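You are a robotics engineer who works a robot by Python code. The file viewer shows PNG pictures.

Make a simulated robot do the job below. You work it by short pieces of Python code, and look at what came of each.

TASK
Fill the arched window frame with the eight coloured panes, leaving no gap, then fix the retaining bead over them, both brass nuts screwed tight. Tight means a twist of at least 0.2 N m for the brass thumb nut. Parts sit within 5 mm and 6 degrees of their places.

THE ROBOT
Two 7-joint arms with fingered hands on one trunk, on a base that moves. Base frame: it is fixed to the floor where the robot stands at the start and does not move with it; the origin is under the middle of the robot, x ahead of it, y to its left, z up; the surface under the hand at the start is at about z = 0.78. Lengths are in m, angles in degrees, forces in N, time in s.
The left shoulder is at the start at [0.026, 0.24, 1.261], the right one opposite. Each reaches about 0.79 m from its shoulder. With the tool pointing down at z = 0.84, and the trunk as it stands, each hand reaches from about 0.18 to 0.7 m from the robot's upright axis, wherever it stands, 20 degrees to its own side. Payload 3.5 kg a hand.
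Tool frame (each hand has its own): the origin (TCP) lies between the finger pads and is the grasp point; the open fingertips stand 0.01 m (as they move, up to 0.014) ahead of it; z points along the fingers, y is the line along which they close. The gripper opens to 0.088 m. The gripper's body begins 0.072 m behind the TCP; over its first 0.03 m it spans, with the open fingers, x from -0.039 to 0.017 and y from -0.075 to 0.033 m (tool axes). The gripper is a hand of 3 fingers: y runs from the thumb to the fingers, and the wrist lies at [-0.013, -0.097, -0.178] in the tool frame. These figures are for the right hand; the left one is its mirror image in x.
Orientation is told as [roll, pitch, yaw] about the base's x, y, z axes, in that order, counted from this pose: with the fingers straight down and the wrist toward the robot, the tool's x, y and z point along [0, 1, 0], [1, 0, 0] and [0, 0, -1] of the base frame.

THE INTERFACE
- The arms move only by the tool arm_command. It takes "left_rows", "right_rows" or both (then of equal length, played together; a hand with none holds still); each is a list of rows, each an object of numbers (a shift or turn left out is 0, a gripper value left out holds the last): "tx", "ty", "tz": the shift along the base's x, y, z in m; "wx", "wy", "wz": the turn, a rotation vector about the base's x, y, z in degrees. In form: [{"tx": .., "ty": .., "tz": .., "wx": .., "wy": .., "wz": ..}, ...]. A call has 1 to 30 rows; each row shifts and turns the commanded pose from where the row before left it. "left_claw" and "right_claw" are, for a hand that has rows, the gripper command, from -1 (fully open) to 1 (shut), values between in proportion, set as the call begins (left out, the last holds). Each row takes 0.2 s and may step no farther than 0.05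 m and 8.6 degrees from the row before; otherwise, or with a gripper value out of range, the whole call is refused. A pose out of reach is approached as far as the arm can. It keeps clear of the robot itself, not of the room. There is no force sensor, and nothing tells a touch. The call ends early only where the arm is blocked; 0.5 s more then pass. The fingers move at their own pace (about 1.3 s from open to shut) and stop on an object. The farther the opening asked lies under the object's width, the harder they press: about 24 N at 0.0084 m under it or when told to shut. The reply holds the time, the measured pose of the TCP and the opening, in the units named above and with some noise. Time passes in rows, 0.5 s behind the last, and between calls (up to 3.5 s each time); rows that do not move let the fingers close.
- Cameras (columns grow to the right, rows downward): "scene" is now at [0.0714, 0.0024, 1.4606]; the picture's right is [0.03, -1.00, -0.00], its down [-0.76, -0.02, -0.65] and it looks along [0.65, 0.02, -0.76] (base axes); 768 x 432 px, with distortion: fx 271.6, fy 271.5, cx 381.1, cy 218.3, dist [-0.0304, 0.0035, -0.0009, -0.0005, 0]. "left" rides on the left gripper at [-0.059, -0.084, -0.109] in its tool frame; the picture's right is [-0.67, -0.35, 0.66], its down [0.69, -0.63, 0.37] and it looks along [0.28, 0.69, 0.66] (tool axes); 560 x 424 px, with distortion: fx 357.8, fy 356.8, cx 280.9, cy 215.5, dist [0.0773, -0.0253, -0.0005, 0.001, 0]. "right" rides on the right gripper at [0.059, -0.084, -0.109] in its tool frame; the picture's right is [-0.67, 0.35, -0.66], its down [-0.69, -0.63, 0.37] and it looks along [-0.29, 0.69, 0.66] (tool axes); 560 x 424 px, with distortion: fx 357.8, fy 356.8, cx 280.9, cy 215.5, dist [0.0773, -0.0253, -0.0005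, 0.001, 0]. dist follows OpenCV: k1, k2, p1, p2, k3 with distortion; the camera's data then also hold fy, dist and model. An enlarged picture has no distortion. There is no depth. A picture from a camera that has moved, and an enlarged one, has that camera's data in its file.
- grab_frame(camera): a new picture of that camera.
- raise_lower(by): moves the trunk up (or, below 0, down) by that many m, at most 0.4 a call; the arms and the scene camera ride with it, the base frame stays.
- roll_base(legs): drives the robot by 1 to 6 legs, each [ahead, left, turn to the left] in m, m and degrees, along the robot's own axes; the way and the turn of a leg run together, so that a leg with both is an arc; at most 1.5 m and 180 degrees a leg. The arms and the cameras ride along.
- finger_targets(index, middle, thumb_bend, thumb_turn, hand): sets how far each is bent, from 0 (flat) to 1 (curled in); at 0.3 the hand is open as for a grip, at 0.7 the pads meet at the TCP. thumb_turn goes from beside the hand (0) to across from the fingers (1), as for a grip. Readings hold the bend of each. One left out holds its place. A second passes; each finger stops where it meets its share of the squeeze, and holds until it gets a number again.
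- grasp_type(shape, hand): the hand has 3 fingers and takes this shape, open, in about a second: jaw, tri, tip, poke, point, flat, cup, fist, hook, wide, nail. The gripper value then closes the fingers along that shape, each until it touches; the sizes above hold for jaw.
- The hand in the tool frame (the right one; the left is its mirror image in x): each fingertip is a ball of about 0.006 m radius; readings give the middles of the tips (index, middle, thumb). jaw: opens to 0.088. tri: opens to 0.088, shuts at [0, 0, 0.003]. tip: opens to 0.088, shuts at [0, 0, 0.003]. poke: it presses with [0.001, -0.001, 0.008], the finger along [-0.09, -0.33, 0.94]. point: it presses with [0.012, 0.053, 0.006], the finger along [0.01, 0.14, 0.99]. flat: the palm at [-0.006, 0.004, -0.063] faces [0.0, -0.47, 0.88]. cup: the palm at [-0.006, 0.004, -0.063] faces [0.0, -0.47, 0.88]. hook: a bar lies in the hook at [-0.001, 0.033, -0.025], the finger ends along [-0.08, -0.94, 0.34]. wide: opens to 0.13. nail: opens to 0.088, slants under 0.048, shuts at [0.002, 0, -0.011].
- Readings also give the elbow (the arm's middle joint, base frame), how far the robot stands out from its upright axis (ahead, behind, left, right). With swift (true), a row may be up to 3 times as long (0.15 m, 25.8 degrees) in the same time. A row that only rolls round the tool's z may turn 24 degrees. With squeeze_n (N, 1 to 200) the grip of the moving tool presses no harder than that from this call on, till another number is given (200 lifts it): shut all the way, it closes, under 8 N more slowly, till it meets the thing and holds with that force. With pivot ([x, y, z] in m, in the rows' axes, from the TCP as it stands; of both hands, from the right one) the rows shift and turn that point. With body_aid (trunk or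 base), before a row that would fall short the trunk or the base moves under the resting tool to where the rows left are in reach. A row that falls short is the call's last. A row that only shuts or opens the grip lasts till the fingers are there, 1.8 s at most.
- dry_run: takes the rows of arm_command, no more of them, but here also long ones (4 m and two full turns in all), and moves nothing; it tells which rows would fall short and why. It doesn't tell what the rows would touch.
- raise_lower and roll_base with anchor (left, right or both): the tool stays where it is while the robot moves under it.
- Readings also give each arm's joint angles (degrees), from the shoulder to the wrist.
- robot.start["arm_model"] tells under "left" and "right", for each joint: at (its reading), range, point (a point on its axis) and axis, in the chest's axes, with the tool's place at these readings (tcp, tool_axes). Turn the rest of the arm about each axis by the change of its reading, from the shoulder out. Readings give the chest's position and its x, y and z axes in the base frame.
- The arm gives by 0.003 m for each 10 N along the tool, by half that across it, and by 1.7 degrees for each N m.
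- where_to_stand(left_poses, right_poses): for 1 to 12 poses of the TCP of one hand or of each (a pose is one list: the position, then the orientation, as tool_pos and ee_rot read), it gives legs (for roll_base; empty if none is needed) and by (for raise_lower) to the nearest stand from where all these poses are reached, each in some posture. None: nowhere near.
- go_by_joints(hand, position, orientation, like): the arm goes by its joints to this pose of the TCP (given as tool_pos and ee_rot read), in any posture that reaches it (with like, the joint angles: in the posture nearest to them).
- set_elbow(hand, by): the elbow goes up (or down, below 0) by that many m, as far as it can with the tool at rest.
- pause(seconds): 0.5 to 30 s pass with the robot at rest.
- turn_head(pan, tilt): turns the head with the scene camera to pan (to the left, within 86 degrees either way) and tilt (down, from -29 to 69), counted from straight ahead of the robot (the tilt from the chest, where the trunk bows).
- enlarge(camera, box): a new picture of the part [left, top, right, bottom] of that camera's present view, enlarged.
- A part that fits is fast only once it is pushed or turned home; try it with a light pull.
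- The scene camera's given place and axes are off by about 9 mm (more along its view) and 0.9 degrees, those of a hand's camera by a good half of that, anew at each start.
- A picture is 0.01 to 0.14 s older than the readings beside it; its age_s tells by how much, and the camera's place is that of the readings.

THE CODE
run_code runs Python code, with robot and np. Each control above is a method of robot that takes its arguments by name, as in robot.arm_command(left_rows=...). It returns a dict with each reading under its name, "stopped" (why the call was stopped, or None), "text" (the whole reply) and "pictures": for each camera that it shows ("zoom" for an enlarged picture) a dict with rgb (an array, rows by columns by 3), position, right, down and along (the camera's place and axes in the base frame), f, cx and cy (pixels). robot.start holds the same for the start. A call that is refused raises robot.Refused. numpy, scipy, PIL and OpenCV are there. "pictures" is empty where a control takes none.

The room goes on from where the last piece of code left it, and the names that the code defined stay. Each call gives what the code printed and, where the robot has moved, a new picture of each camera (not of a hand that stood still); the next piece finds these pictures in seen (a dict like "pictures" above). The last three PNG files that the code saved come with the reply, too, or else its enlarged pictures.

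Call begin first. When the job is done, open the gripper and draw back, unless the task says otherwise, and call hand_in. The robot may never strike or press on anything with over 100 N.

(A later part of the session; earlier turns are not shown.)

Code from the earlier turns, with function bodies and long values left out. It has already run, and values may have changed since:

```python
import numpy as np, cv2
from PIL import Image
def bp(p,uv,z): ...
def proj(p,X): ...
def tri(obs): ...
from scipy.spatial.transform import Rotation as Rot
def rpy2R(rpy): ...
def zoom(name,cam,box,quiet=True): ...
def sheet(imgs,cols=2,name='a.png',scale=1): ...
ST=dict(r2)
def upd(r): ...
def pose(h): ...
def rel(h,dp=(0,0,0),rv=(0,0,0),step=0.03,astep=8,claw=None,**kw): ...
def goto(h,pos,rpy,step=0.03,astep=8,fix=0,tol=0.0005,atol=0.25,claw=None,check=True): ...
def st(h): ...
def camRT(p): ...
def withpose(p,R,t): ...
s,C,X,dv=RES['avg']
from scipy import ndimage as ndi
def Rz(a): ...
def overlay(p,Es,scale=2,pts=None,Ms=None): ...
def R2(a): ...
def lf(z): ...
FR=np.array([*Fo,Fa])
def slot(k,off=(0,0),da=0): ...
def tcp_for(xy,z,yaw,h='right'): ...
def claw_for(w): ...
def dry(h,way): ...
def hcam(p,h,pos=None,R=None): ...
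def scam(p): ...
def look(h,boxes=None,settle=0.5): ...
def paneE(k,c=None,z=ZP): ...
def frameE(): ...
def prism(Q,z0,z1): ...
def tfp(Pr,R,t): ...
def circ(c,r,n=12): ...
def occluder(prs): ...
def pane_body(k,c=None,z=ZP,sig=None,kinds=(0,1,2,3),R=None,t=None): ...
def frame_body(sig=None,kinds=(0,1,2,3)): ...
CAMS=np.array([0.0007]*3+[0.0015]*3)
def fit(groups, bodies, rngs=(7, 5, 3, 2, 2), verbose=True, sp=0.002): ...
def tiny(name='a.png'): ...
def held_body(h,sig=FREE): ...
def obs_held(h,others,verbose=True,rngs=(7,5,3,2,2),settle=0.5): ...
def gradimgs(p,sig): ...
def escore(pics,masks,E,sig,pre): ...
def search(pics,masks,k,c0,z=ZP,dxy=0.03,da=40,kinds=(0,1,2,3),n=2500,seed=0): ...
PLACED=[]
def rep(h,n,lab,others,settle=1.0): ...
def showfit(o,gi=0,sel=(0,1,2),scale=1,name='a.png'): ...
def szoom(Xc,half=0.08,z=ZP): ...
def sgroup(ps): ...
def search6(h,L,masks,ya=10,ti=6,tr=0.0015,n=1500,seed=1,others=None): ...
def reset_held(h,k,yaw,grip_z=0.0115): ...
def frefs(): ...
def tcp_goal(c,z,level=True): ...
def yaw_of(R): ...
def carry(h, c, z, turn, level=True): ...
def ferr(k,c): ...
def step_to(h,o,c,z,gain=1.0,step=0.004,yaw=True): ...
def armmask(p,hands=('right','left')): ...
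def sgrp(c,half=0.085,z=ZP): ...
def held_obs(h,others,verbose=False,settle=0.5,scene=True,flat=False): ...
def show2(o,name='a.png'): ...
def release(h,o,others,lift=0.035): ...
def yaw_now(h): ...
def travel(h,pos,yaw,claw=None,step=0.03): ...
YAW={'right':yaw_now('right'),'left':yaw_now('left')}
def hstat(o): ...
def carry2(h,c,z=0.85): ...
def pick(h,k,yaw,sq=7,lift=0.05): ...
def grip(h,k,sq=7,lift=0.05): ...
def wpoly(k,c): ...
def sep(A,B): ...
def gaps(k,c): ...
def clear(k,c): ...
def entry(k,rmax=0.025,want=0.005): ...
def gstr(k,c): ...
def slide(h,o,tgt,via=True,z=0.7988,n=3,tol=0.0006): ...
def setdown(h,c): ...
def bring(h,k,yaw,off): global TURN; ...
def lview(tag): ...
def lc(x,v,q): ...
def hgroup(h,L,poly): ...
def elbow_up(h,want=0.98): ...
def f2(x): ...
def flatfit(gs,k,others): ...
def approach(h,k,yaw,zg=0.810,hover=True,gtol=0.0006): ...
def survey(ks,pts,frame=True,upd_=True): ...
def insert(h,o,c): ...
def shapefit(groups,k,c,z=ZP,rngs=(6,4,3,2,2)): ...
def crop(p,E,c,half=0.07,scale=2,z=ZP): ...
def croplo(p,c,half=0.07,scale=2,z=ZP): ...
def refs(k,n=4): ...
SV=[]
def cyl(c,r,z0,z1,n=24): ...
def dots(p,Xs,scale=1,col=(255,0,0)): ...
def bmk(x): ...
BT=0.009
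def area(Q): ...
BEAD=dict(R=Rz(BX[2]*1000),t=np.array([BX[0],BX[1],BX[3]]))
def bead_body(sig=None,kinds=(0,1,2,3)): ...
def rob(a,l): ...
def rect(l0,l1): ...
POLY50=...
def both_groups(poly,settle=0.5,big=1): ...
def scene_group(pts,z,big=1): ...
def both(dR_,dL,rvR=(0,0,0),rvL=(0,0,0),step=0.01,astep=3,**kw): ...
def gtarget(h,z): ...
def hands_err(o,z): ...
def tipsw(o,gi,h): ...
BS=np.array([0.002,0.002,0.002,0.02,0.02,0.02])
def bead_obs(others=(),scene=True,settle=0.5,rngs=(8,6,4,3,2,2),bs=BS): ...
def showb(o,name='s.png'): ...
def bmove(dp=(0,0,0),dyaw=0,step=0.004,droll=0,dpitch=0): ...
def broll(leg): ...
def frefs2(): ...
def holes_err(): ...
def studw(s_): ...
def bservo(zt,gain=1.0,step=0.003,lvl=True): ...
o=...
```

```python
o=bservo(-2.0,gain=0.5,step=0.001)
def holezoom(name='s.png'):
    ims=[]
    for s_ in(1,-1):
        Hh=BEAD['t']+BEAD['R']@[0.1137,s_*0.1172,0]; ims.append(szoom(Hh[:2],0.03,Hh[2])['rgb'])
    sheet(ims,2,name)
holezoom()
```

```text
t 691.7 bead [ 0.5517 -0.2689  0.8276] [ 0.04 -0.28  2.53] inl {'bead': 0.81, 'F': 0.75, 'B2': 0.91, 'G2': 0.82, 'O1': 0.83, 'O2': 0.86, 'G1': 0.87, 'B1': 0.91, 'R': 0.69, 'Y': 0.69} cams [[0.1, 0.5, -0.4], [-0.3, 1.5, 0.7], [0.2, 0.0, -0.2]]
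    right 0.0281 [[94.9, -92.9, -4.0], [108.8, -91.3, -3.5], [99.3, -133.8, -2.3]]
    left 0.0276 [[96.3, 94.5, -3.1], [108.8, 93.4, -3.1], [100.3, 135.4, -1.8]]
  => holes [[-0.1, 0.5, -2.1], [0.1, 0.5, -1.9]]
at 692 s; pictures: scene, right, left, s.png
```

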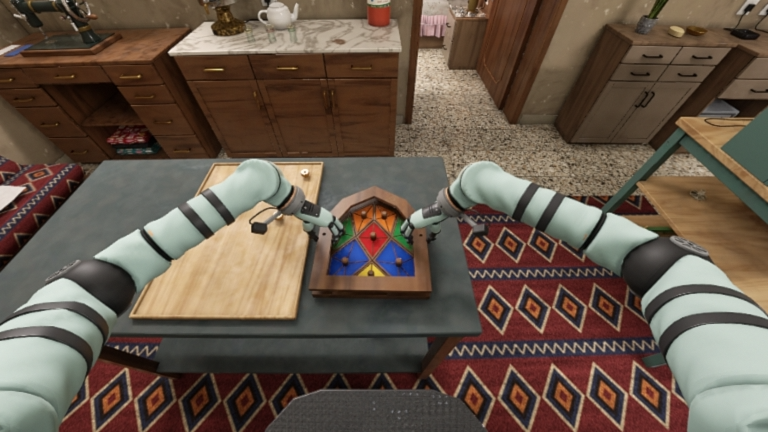

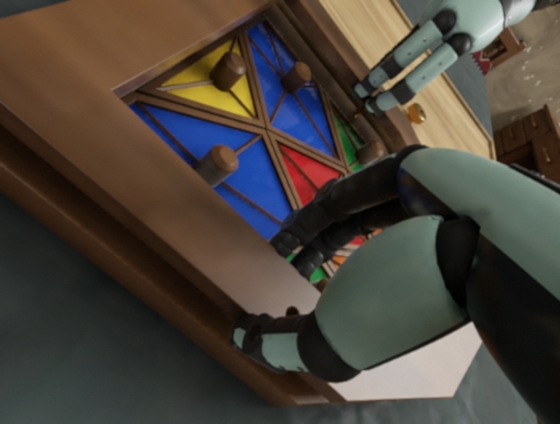

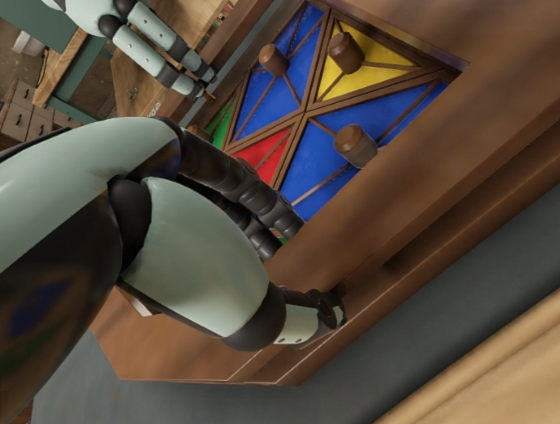

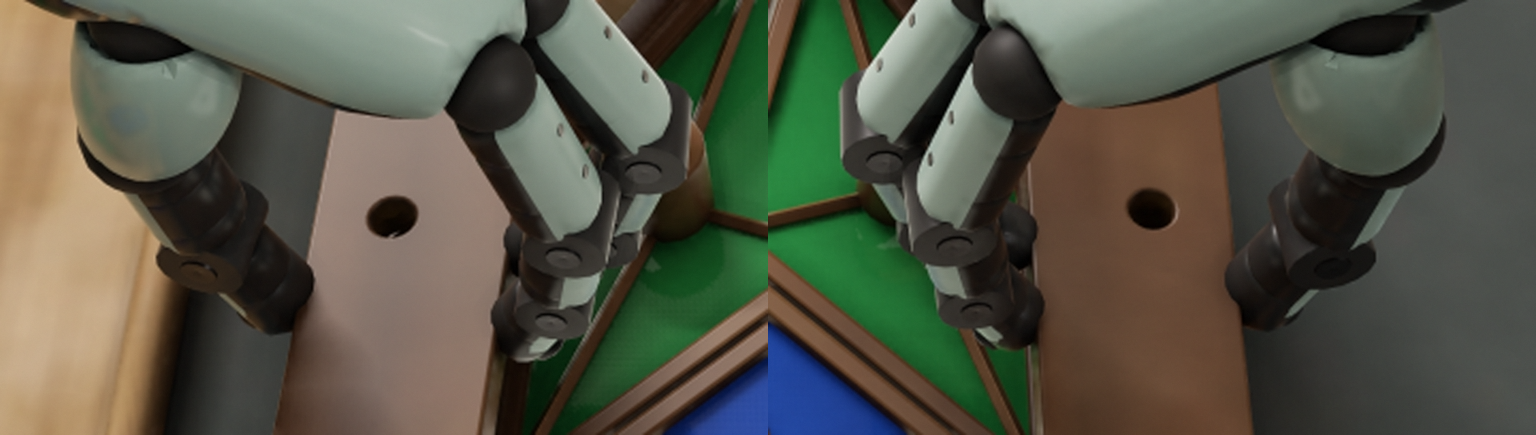

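```python
for zt in (-6,-12,-18):
    o=bservo(zt,gain=0.5,step=0.0015)
    if abs(holes_err()[:,2]-zt).max()>2: print('lagging'); break
holezoom()
```

```text
t 693.3 bead [ 0.5515 -0.2698  0.8246] [-0.02  0.11  2.72] inl {'bead': 0.74, 'F': 0.77, 'B2': 0.88, 'G2': 0.77, 'O1': 0.82, 'O2': 0.78, 'G1': 0.84, 'B1': 0.87, 'R': 0.68, 'Y': 0.69} cams [[-0.4, 0.7, -0.2], [-0.3, 1.4, 0.0], [-0.1, 0.0, -0.1]]
    right 0.0281 [[94.8, -93.5, -3.8], [109.4, -91.9, -3.1], [99.7, -134.3, -2.0]]
    left 0.0276 [[95.4, 94.2, -2.6], [110.0, 93.2, -2.4], [99.5, 135.1, -1.2]]
  => holes [[-0.0, -0.0, -5.8], [-0.7, -0.1, -5.9]]
t 695.1 bead [ 0.5523 -0.2693  0.8177] [0.18 0.   2.64] inl {'bead': 0.79, 'F': 0.69, 'B2': 0.86, 'G2': 0.72, 'O1': 0.82, 'O2': 0.82, 'G1': 0.84, 'B1': 0.87, 'R': 0.7, 'Y': 0.72} cams [[-0.4, 0.7, -0.2], [-1.0, 1.6, 0.4], [0.1, 0.0, -0.2]]
    right 0.0281 [[95.6, -94.4, -5.3], [110.2, -92.7, -4.6], [100.6, -135.2, -3.4]]
    left 0.0276 [[96.0, 95.7, -2.8], [110.6, 94.7, -2.6], [100.0, 136.6, -1.6]]
  => holes [[0.6, 0.4, -12.9], [0.3, 0.3, -12.2]]
t 696.7 bead [ 0.5518 -0.2695  0.8126] [-0.05  0.01  2.48] inl {'bead': 0.7, 'F': 0.61, 'B2': 0.88, 'G2': 0.72, 'O1': 0.98, 'O2': 0.75, 'G1': 0.8, 'B1': 0.86, 'R': 0.72, 'Y': 0.73} cams [[-0.4, 0.7, -0.2], [-0.6, 0.8, 0.1], [0.1, 0.0, -0.1]]
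    right 0.0281 [[94.3, -92.9, -4.7], [108.9, -91.2, -4.0], [99.4, -133.6, -2.9]]
    left 0.0276 [[96.2, 94.6, -3.0], [110.8, 93.6, -2.8], [100.1, 135.5, -1.6]]
  => holes [[-0.1, -0.2, -17.5], [0.2, -0.2, -17.7]]
at 697 s; pictures: scene, right, left, s.png
```

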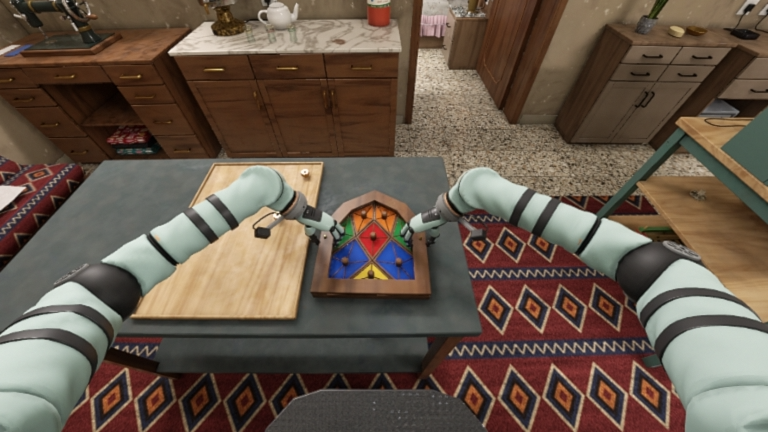

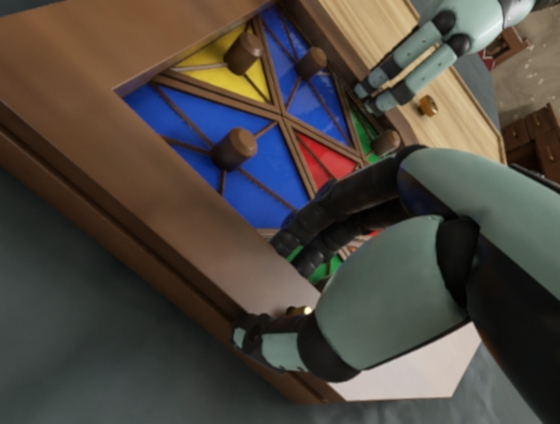

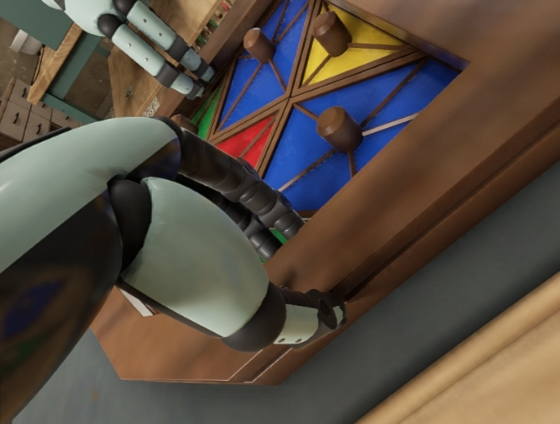

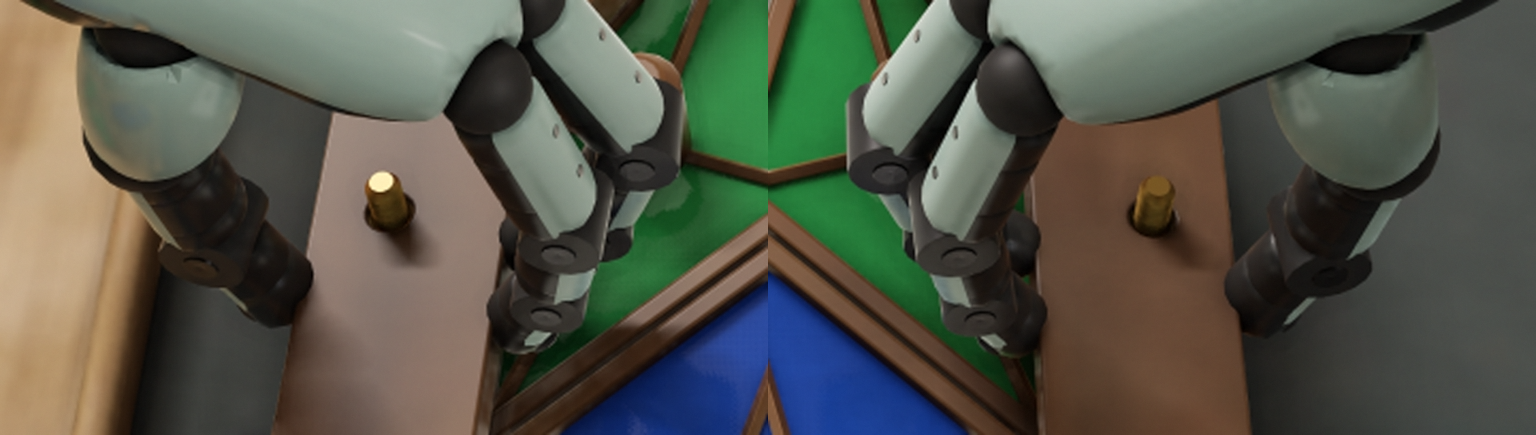

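```python
o=bservo(-22.2,gain=0.3,step=0.0012)
upd(robot.arm_command(right_rows=[{},{}],left_rows=[{},{}],right_claw=1,left_claw=1,squeeze_n=2))
upd(robot.arm_command(right_rows=[{}],left_rows=[{}],right_claw=claw_for(0.042),left_claw=claw_for(0.042),squeeze_n=2)); st('right'); st('left')
both(np.array([0,0,0.03]),np.array([0,0,0.03]),step=0.005)
both(np.array([0,-0.06,0.08]),np.array([0,0.06,0.08]),step=0.02)
BEAD['t'][2]=0.8075
gs=both_groups(POLY50)+[scene_group([((0.61,-0.267),0.13),((0.74,-0.26),0.12)],0.80)]
o=fit(gs,[bead_body(sig=BS)]+frefs2(),rngs=(5,3,2,2)); b=o['B']['bead']; BEAD.update(R=b['R'],t=b['t']); print(b['t'],Rot.from_matrix(b['R']).as_euler('xyz',degrees=True),holes_err().round(1))
Image.fromarray(szoom([0.67,-0.265],0.15)['rgb']).resize((1536,870),Image.BICUBIC).save('t.png')
```

```text
t 698.3 bead [ 0.5517 -0.2694  0.8083] [-0.08 -0.05  2.55] inl {'bead': 0.76, 'F': 0.59, 'B2': 0.88, 'G2': 0.75, 'O1': 0.99, 'O2': 0.75, 'G1': 0.93, 'B1': 0.9, 'R': 0.73, 'Y': 0.86} cams [[-0.7, 0.1, -0.3], [-0.4, 0.5, 0.8], [0.2, -0.0, -0.4]]
    right 0.0281 [[94.7, -94.6, -4.3], [108.5, -92.7, -4.4], [98.9, -135.2, -3.3]]
    left 0.0276 [[95.9, 95.1, -3.2], [110.5, 94.1, -3.1], [99.8, 136.0, -1.9]]
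  => holes [[-0.1, 0.0, -21.6], [-0.0, 0.0, -21.9]]
right t 700.7 [0.6569, -0.378, 0.8073] [0.2, 0.0, 93.0] w 0.0425 el [0.4715, -0.6744, 1.0293] q [57.2, 42.7, -58.4, 82.2, 112.4, -67.2, -34.6]
left t 700.7 [0.6471, -0.1516, 0.8076] [0.0, 0.0, -86.9] w 0.0407 el [0.4069, 0.0921, 1.0061] q [50.0, 41.2, -45.6, 81.3, 111.0, -78.6, -35.7]
  bead n=2922 inl=0.87 d mm [-0.1 -0.2  1. ] deg [ 0.06 -0.    0.02] z 0.8085
  F n=853 inl=0.67 
  B2 n=725 inl=0.90 
  G2 n=369 inl=0.90 
  O1 n=209 inl=0.93 
  O2 n=219 inl=0.83 
  G1 n=406 inl=0.93 
  B1 n=843 inl=0.94 
  R n=682 inl=0.77 
  Y n=298 inl=0.97 
  cam0 d mm [-0.6  0.2 -0.2] deg [ 0.02  0.03 -0.14]
  cam1 d mm [0.1 1.  1. ] deg [-0.03  0.01 -0.03]
  cam2 d mm [ 0.  -0.  -0.3] deg [ 0.09 -0.09 -0.02]
[ 0.5516 -0.2695  0.8085] [-0.0202 -0.0532  2.5692] [[ -0.2  -0.1 -21.6]
 [ -0.2  -0.1 -21.7]]
at 704 s; pictures: scene, right, left, t.png
```

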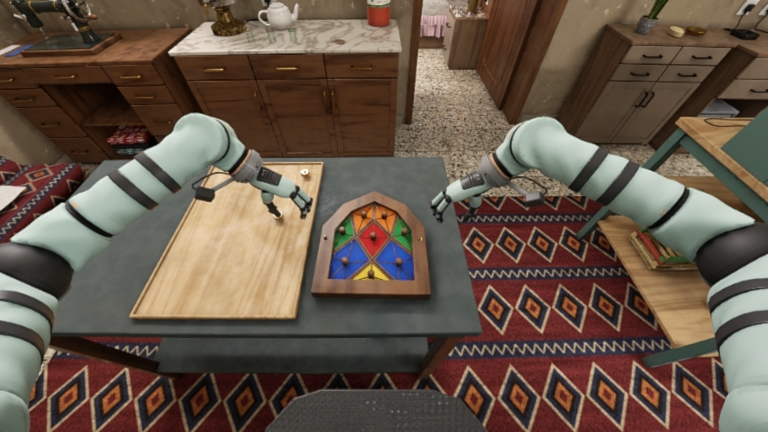

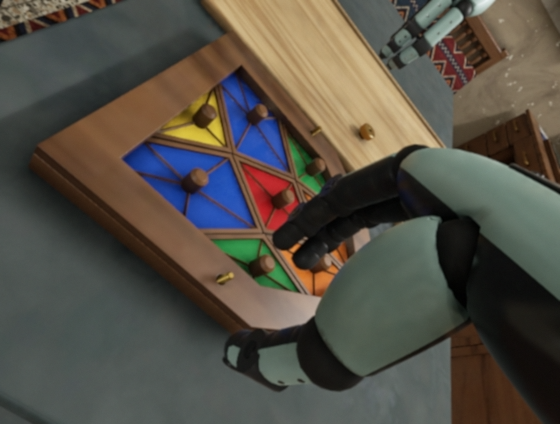

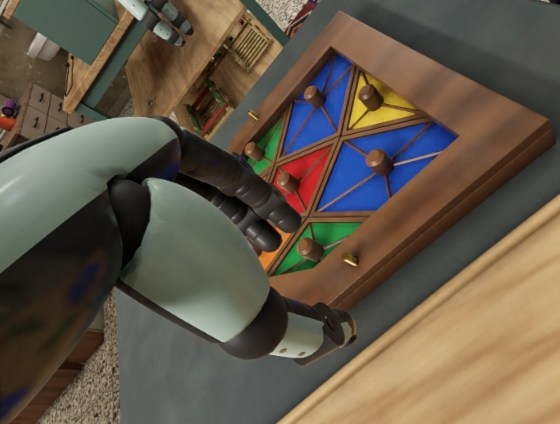

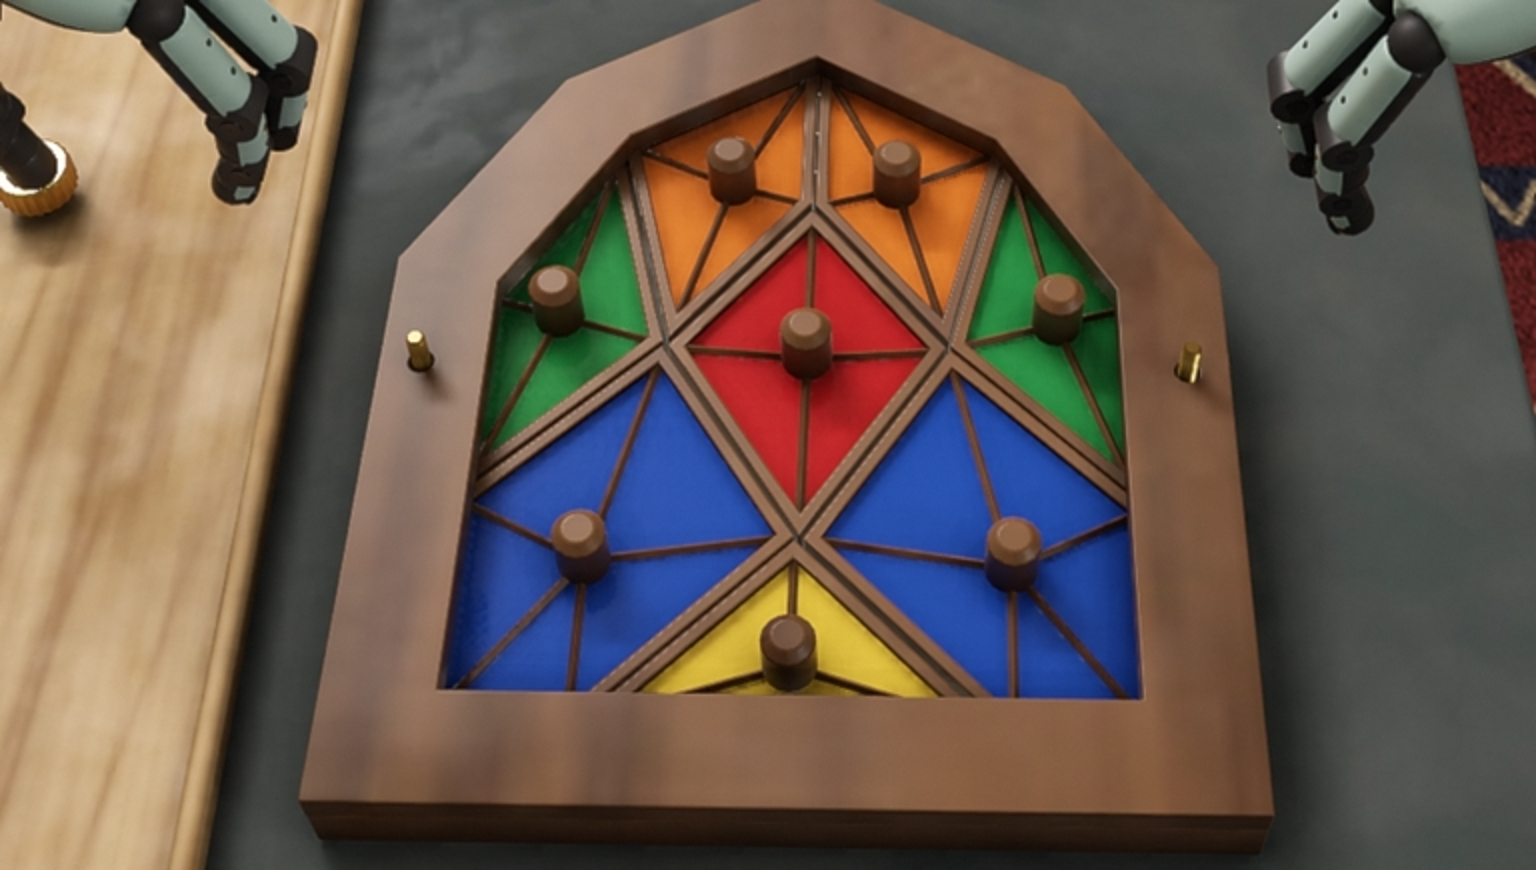

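```python
YAW['left']=yaw_now('left'); YAW['right']=yaw_now('right')
travel('right',[0.62,-0.52,0.95],70)
def hzoom(h,Xw,half=45):
    full=hcam(robot.grab_frame(camera=h)['pictures'][h],h); u=proj(full,[Xw])[0]
    u=np.clip(u,[half*4/3,half],[560-half*4/3,424-half])
    return hcam(zoom('tmp',h,[u[0]-half*4/3,u[1]-half,u[0]+half*4/3,u[1]+half]),h)
N1=X['n1'].copy(); N2=X['n2'].copy(); NV_=[]
for p_,y_ in (([0.665,-0.01,0.84],0),([0.725,0.045,0.84],-80)):
    if pose('left')[0][2]<0.88: rel('left',(0,0,0.04))
    travel('left',[p_[0],p_[1],0.88],y_); rel('left',(0,0,p_[2]-0.88),step=0.015); upd(robot.pause(seconds=0.5))
    NV_.append(hzoom('left',N1-[0,0,0.006]))
rel('left',(0,0,0.04))
NV_.append(szoom(N1[:2],0.03))
def nutpts(c,top,r=0.012): return np.vstack([cyl(c,r,top,top-0.010,32),cyl(c,0.003,top,top,12)])
sheet([dots(q,nutpts(N1[:2],N1[2])) for q in NV_]+[q['rgb'] for q in NV_[:1]],2,'s.png')
```

```text
at 715 s; pictures: scene, right, left, s.png
```

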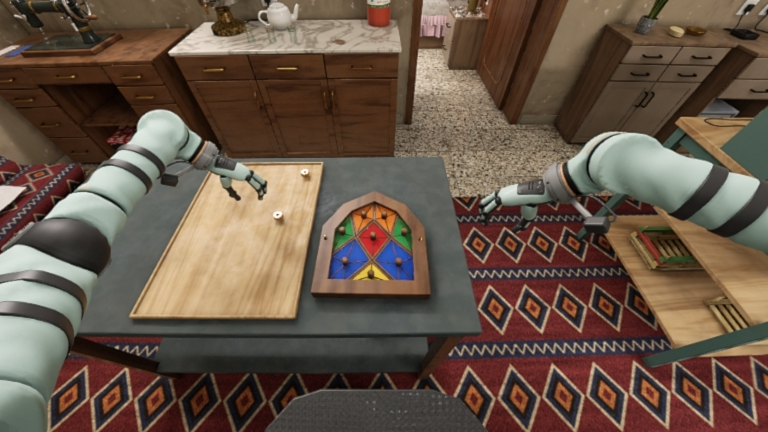

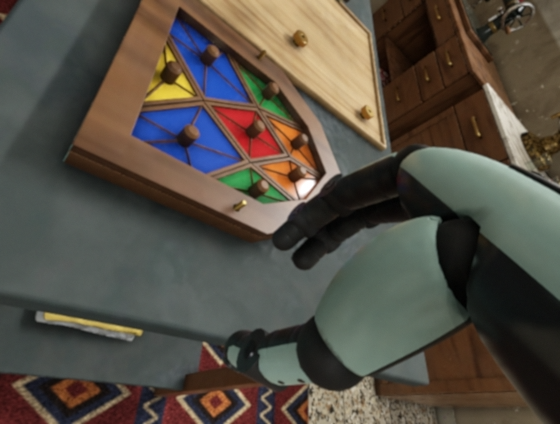

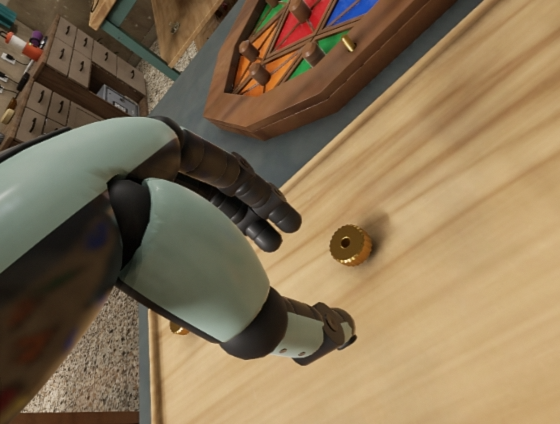

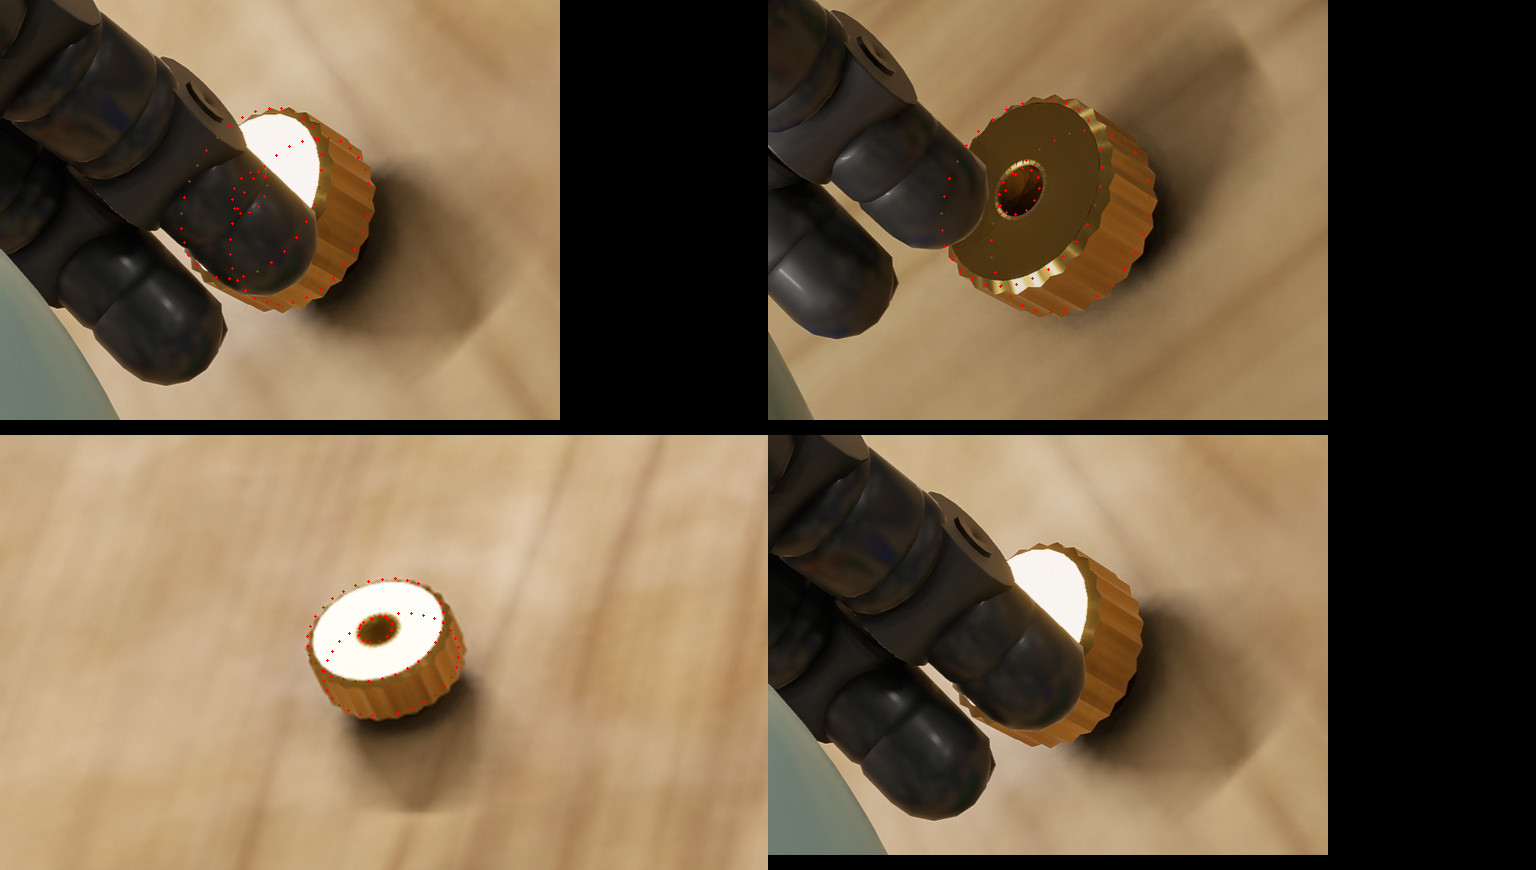

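```python
def nutE(r1=0.011,r2=0.0034):
    P=np.vstack([np.c_[circ((0,0),r1,32),np.zeros(32)],np.c_[circ((0,0),r2,14),np.zeros(14)]])
    Q=np.vstack([np.roll(P[:32],-1,0),np.roll(P[32:],-1,0)]); return P,Q,np.zeros_like(P),np.full(len(P),4)
q=NV_[1]
print('radii',[np.linalg.norm(bp(q,[np.array(u)-[768,0]],N1[2])[0]-bp(q,[(1020-768,189)],N1[2])[0])*1e3 for u in ((1048,102),(1099,170),(1005,280),(1046,180),(1010,219),(1030,160))])
print('centre',bp(q,[(1020-768,189)],N1[2]),bp(NV_[2],[(378,629-435)],N1[2]),N1)
NE=nutE(0.0112,0.0034)
def nut_body(t,R=np.eye(3),sig=np.array([0.002,0.002,0.001,0.05,0.05,1e-6])): return dict(name='nut',E=NE,R=R,t=np.array(t),sig=sig,kinds=(4,),solid=[],always=[])
def fingermask(p):
    im=cv2.GaussianBlur(p['rgb'],(0,0),2).astype(float); r,g_,b=im[...,0],im[...,1],im[...,2]
    m=((r-b)<0.28*r+2)&(r<200)
    m=ndi.binary_opening(m,iterations=4); return ndi.binary_dilation(m,iterations=5)
gs=[dict(pics=[q],masks=[fingermask(q)],pivot=N1,sig=CAMS) for q in NV_]
o=fit(gs,[nut_body(N1)],rngs=(8,6,4,3,3))
ims=[]
for G,g in zip(o['G'],gs):
    im=overlay(G['pics'][0],[o['B']['nut']['E']],1); im[g['masks'][0]]//=2; ims.append(im)
sheet(ims,3,'s.png'); print(o['B']['nut']['t'],o['B']['nut']['tilt'])
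```

```text
radii [np.float64(11.363648587463183), np.float64(11.437894493940195), np.float64(11.527668571582781), np.float64(3.8486588463956943), np.float64(3.8661246111687766), np.float64(3.769640078684219)]
centre [[ 0.7316 -0.0026  0.8039]] [[ 0.732  -0.003   0.8039]] [ 0.7319 -0.0025  0.8039]
  nut n=242 inl=0.41 d mm [-0.6 -0.   0.5] deg [-0.66 -1.83  0.  ] z 0.8043
  cam0 d mm [0.1 0.2 0.2] deg [-0. -0.  0.]
  cam1 d mm [ 0.  -0.7 -0.4] deg [0.01 0.   0.  ]
  cam2 d mm [-0.1  0.5  0. ] deg [-0.01  0.01 -0.  ]
[ 0.7312 -0.0025  0.8043] 1.9440528852183008
at 715 s; pictures: none, as the robot has not moved
```

```python
NE=nutE(0.01145,0.0036)
NOFF=np.array([-0.002,-0.0005])
def ntcp(h,xy,z,yaw):
    g=NOFF*([1,1] if h=='right' else [-1,1]); return np.array([*xy,z])-rpy2R([0,0,yaw])@np.array([*g,0])
def nut_groups(h,t,half=42,scene=True):
    q=hzoom(h,np.array(t)-[0,0,0.003],half); gs=[dict(pics=[q],masks=[fingermask(q)],pivot=pose(h)[0],sig=CAMS)]
    if scene:
        s=szoom(t[:2],0.035,t[2]); gs.append(dict(pics=[s],masks=[fingermask(s)],pivot=np.array(t),sig=np.array([0.0004]*3+[0.0005]*3)))
    return gs
def shown(o,gs,extra=None,name='s.png'):
    ims=[]
    for G in o['G']:
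        q=dict(G['pics'][0]); q['rgb']=overlay(q,[o['B']['nut']['E']],1)
        ims.append(dots(q,extra,col=(255,0,0)) if extra is not None else q['rgb'])
    sheet(ims,2,name)
def nut_approach(h,N,yaw):
    travel(h,ntcp(h,N[:2],0.875,yaw),yaw,claw=claw_for(0.045)); goto(h,ntcp(h,N[:2],0.825,yaw),[0,0,yaw],step=0.015)
    for it in range(7):
        upd(robot.pause(seconds=0.5)); gs=nut_groups(h,N,scene=False)
        o=fit(gs,[nut_body(N,sig=None)],rngs=(14,10,7,5,3,3),verbose=False); G=o['G'][0]
        d=ntcp(h,N[:2],N[2]-0.0052+0.003,yaw)-G['pos']; print('  ',it,'inl %.2f'%o['B']['nut']['inl'],(d*1e3).round(1),(G['d'][:3]*1e3).round(1))
        if np.linalg.norm(d[:2])<0.0008 and abs(d[2])<0.0008 or it==6: break
        if d[2]<-0.015: rel(h,d*[1,1,0.6],step=0.005)
        elif d[2]<-0.004: rel(h,d,step=0.003)
        else: rel(h,d*0.7)
    return o,gs
o,gs=nut_approach('left',N1,-70); st('left'); shown(o,gs,tipsw(o,0,'left'))
```

```text
0 inl 0.65 [  0.7  -1.9 -22.3] [ 0.5  0.5 -0. ]
   1 inl 0.62 [ 0.5  0.1 -8.9] [0.2 0.3 0.2]
   2 inl 0.63 [-0.   0.5 -0.4] [ 0.1 -0.2 -0.5]
left t 720.7 [0.7301, -0.0039, 0.8026] [0.4, 0.2, -69.5] w 0.0446 el [0.4215, 0.096, 1.0325] q [55.0, 42.9, -39.2, 50.3, 119.1, -80.0, -50.5]
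at 721 s; pictures: scene, left, s.png
```

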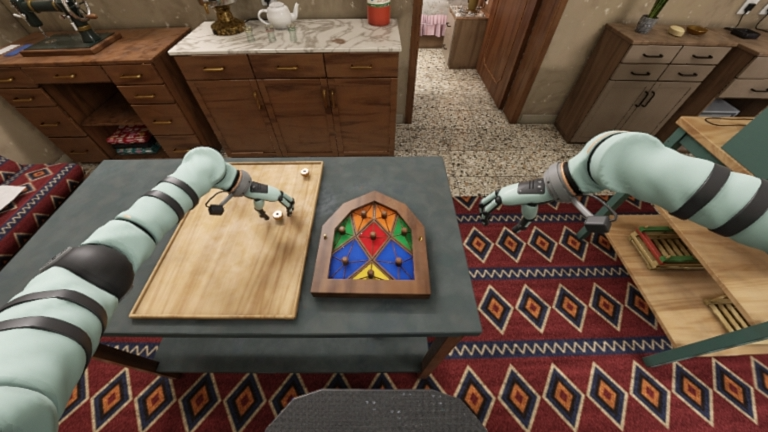

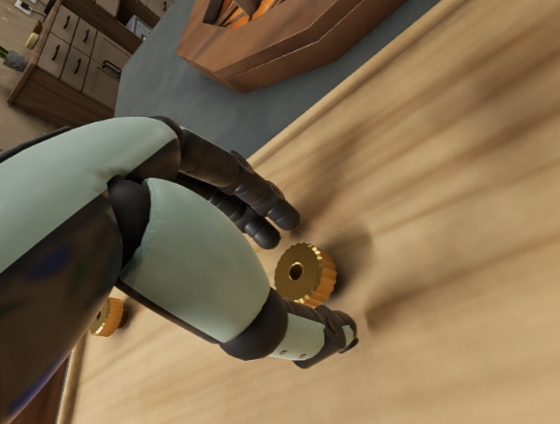

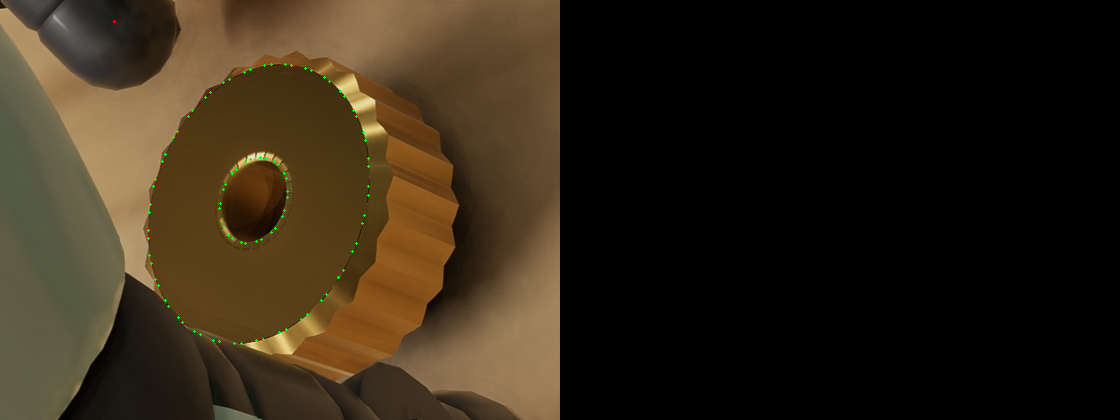

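```python
NH={}
def nut_set(h,o):
    G=o['G'][0]; b=o['B']['nut']; R=G['dR']@pose(h)[1]; NH.update(R=R.T@b['R'],t=R.T@(b['t']-G['pos']))
def nut_pred(h): p,R=pose(h); return p+R@NH['t'],R@NH['R']
def refs_all(): return [bead_body(kinds=(0,2))]+[frame_body(kinds=(1,))]+[pane_body(j,kinds=(2,3)) for j in PLACED]
POLY25=np.array([(228,322),(242,300),(275,290),(285,285),(262,275),(255,250),(300,196),(400,141),(570,136),(570,430),(470,330),(350,380),(280,372),(235,345)],float)
def nut_obs(h,refs_=True,scene=True,settle=0.5,rngs=(14,10,7,5,3,3),sig=np.array([0.001,0.001,0.0007,0.04,0.04,1e-6])):
    if settle: upd(robot.pause(seconds=settle))
    t,R=nut_pred(h); gs=nut_groups(h,t,scene=scene)
    d0=np.zeros(6)
    if refs_:
        g=hgroup(h,look(h,settle=0),POLY25); g2=[g]
        if scene: g2.append(scene_group([(t[:2],0.09)],0.805))
        o1=fit(g2,refs_all(),verbose=False,rngs=(6,4,3,2,2))
        for ga,gb,G in zip(gs,g2,o1['G']):
            Rq,tq=camRT(ga['pics'][0]); ga['pics']=[withpose(ga['pics'][0],G['dR']@Rq,gb['pivot']+G['dR']@(tq-gb['pivot'])+G['d'][:3])]
            ga['sig']=np.array([0.00025]*3+[0.0005]*3)
        d0=o1['G'][0]['d']; gs[0]['pivot']=gs[0]['pivot']+d0[:3]; t=t+d0[:3]
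    o=fit(gs,[nut_body(t,R,sig)],rngs=rngs,verbose=False); o['G'][0]['dR']=o['G'][0]['dR']@Rot.from_rotvec(d0[3:]).as_matrix()
    nut_set(h,o); b=o['B']['nut']; ax=b['R'][:,2]
    o['bottom']=b['t']-0.017*ax; o['gs']=gs
    print('t',ST['time'],'nut top',b['t'],'axis',np.degrees(ax[:2]).round(1),'inl %.2f n %d'%(b['inl'],b['n']),'inhand',(NH['t']*1e3).round(1),'cam',(d0[:3]*1e3).round(1),'w',ST[h+'_gripper_width'])
    return o
nut_set('left',o)
upd(robot.arm_command(left_rows=[{}],left_claw=1,squeeze_n=7)); upd(robot.pause(seconds=0.8)); print(ST['left_fingertips'])
o=nut_obs('left',refs_=False)
rel('left',(0,0,0.01),step=0.004); rel('left',(0,0,0.045),step=0.01)
o=nut_obs('left',refs_=False); shown(o,o['gs'])
```

```text
[[-0.0041, 0.014, 0.0042], [0.0098, 0.0144, 0.0041], [0.0006, -0.0174, 0.0034]]
t 723.5 nut top [ 0.7324 -0.0024  0.804 ] axis [ 0.4 -0.6] inl 0.61 n 165 inhand [ 3.1 -0.6 -1.2] cam [0. 0. 0.] w 0.0165
t 726.3 nut top [ 0.7329 -0.0026  0.8589] axis [ 1.  -0.5] inl 0.56 n 164 inhand [ 3.8  0.6 -1. ] cam [0. 0. 0.] w 0.0165
at 726 s; pictures: scene, left, s.png
```

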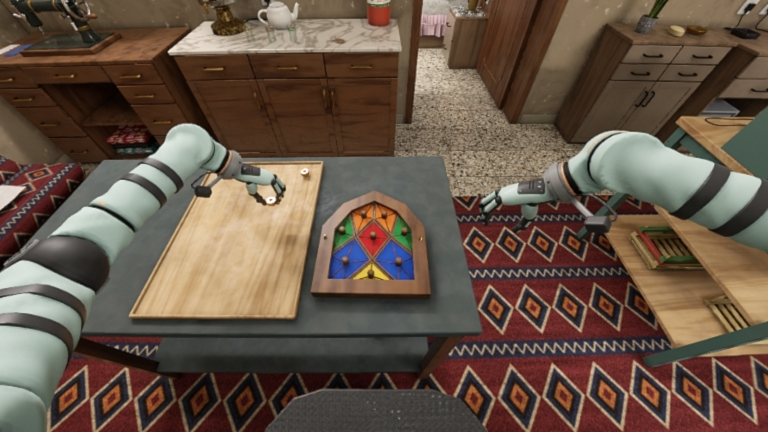

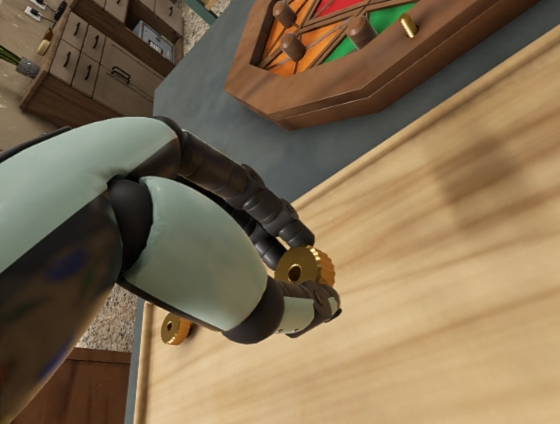

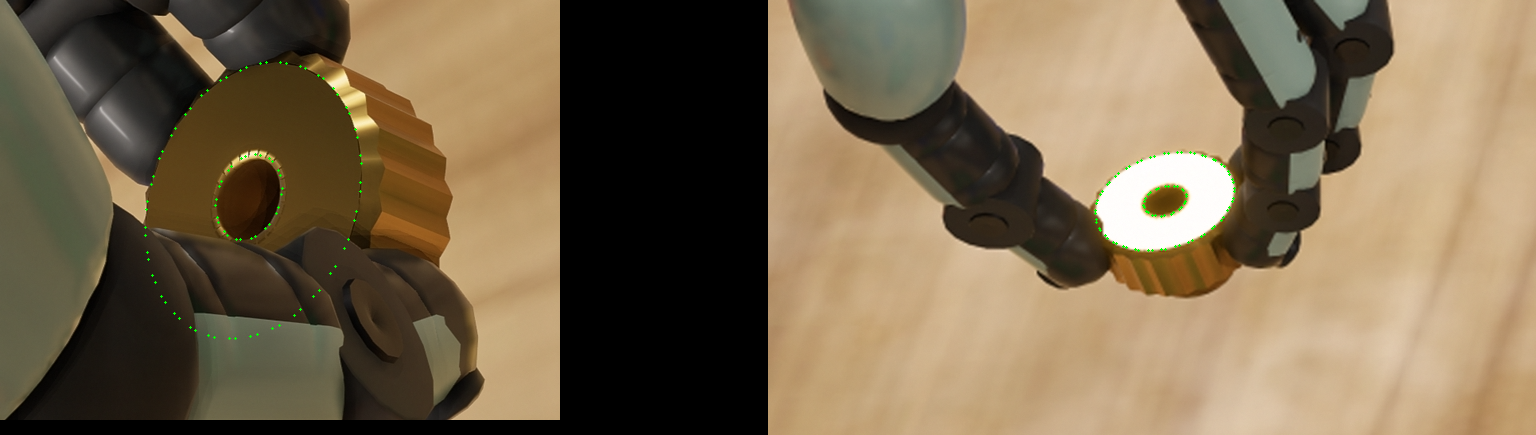

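```python
def nut_goto(h,xy,top,yaw):
    R=rpy2R([0,0,yaw]); travel(h,np.array([*xy,top])-R@NH['t'],yaw,step=0.02)
SL_=studw(1); SR_=studw(-1)
nut_goto('left',SL_,0.86,-50); st('left')
o=nut_obs('left'); print('bottom-stud',((o['bottom']-[*SL_,0.8212])*1e3).round(1))
def yawrange(h,dz):
    out={}
    for sg_ in(1,-1):
        t=robot.dry_run(**{h+'_rows':[{'tz':dz}]+[{'wz':10.0*sg_}]*22})['text'].split('\n')[0]; out[sg_]=t[:170]
    return out
print(yawrange('left',-0.028))
shown(o,o['gs'],cyl(SL_,0.003,0.8085,0.8212))
```

```text
left t 728.6 [0.658, -0.1494, 0.8586] [0.4, 0.1, -50.6] w 0.0183 el [0.3952, 0.1292, 1.0387] q [51.6, 51.1, -50.0, 100.4, 83.9, -63.6, 15.0]
t 729.1 nut top [ 0.6608 -0.1473  0.8596] axis [-1.5 -1.2] inl 0.62 n 133 inhand [ 3.3  0.4 -1.2] cam [ 0.1  0.2 -0.2] w 0.0183
bottom-stud [ 1.1  0.3 21.4]
{1: 'left hand would fall short: row 17, 18, 19, 20, 21, 22, 23 (row 17: joint 3, 7 at its end (1 is at the shoulder); short by 0.002 m and 11.0 degrees; another posture of th', -1: 'every row is in reach'}
at 729 s; pictures: scene, left, s.png
```

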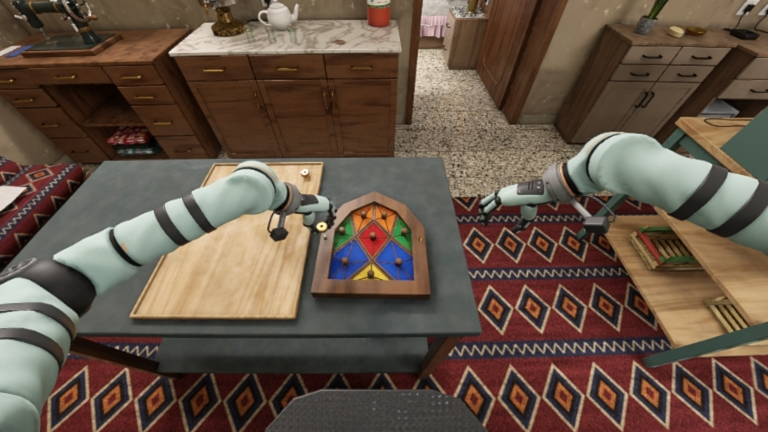

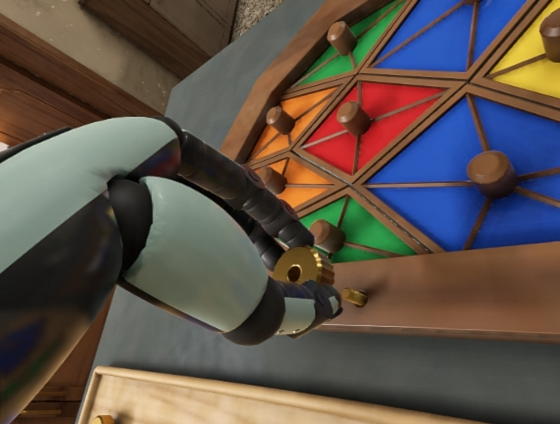

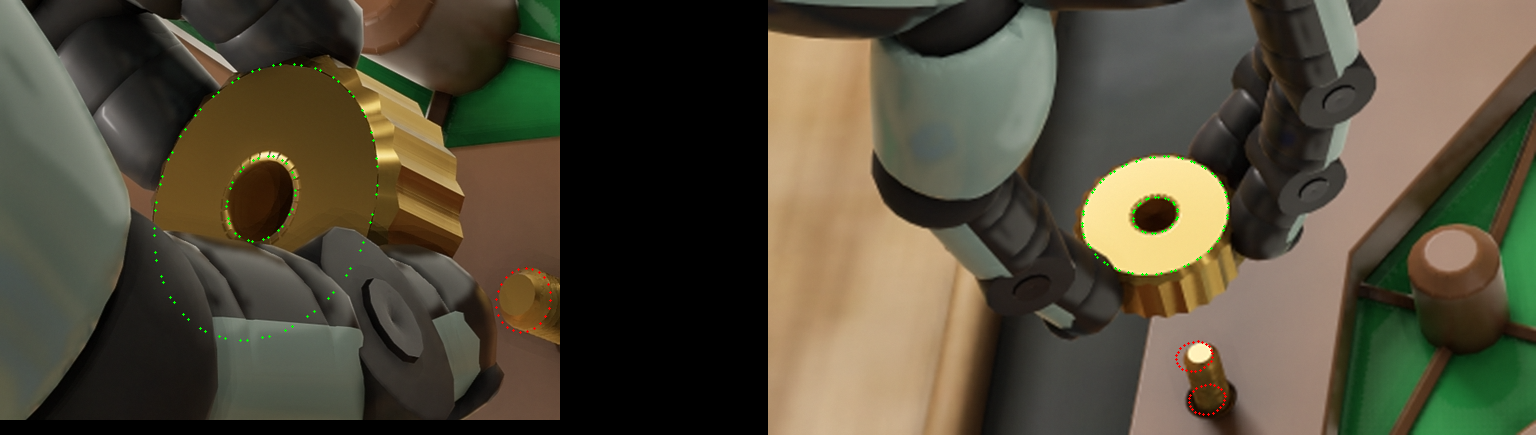

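```python
obsL=[(o['G'][0]['pics'][0],(518,296)),(o['G'][1]['pics'][0],(1199-768,353)),(SV[2][1],(331,600-420)),(SV[3][1],(880-560,606-420))]
PL,e=tri(obsL); print(PL,np.round(e,4),SL_)
PR,e=tri([(SV[0][1],(324,186)),(SV[1][1],(887-560,180))]); print(PR,np.round(e,4),SR_)
STUD={'L':PL,'R':PR}
def nut_servo(h,o,S,dz,gain=1.0,step=0.003,tiltfix=False):
    d=np.array([S[0],S[1],S[2]+dz])-o['bottom']; d[:2]*=gain
    rel(h,d,step=step); o=nut_obs(h); print('   bottom-stud',((o['bottom']-S)*1e3).round(1)); return o
o=nut_servo('left',o,PL,0.008,step=0.004)
for i in range(4):
    o=nut_servo('left',o,PL,0.002,gain=0.8,step=0.002)
    if np.linalg.norm((o['bottom']-PL)[:2])<0.0005: break
shown(o,o['gs'],cyl(PL[:2],0.003,0.8085,PL[2]))
```

```text
[ 0.6604 -0.1478  0.8215] [0.0002 0.0003 0.0002 0.0002] [ 0.6601 -0.1473]
[ 0.6707 -0.3813  0.8214] [0.0001 0.0001] [ 0.6706 -0.3814]
t 730.9 nut top [ 0.6594 -0.1484  0.8467] axis [-1.9 -0.8] inl 0.66 n 132 inhand [ 3.4 -0.5 -1.4] cam [-0.5  0.3  0. ] w 0.0174
   bottom-stud [-0.5 -0.4  8.3]
t 732.3 nut top [ 0.6606 -0.1478  0.8402] axis [-1.8 -0.8] inl 0.66 n 134 inhand [ 3.  -0.1 -1.3] cam [0.  1.1 0.9] w 0.0174
   bottom-stud [0.7 0.2 1.7]
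t 733.3 nut top [ 0.6596 -0.1477  0.8406] axis [-1.2 -1.4] inl 0.73 n 133 inhand [ 3.4 -0.2 -1.8] cam [-1.2  0.4  0. ] w 0.0185
   bottom-stud [-0.4  0.5  2.2]
t 734.4 nut top [ 0.6599 -0.1488  0.8413] axis [-1.  -1.6] inl 0.72 n 134 inhand [ 3.3 -0.5 -1.4] cam [0.1 0.3 0.8] w 0.0185
   bottom-stud [-0.2 -0.5  2.9]
t 735.2 nut top [ 0.6599 -0.1484  0.8406] axis [-0.7 -1.3] inl 0.67 n 135 inhand [ 3.4 -0.4 -1.2] cam [0.1 0.3 0.8] w 0.0185
   bottom-stud [-0.3 -0.2  2.2]
at 735 s; pictures: scene, left, s.png
```

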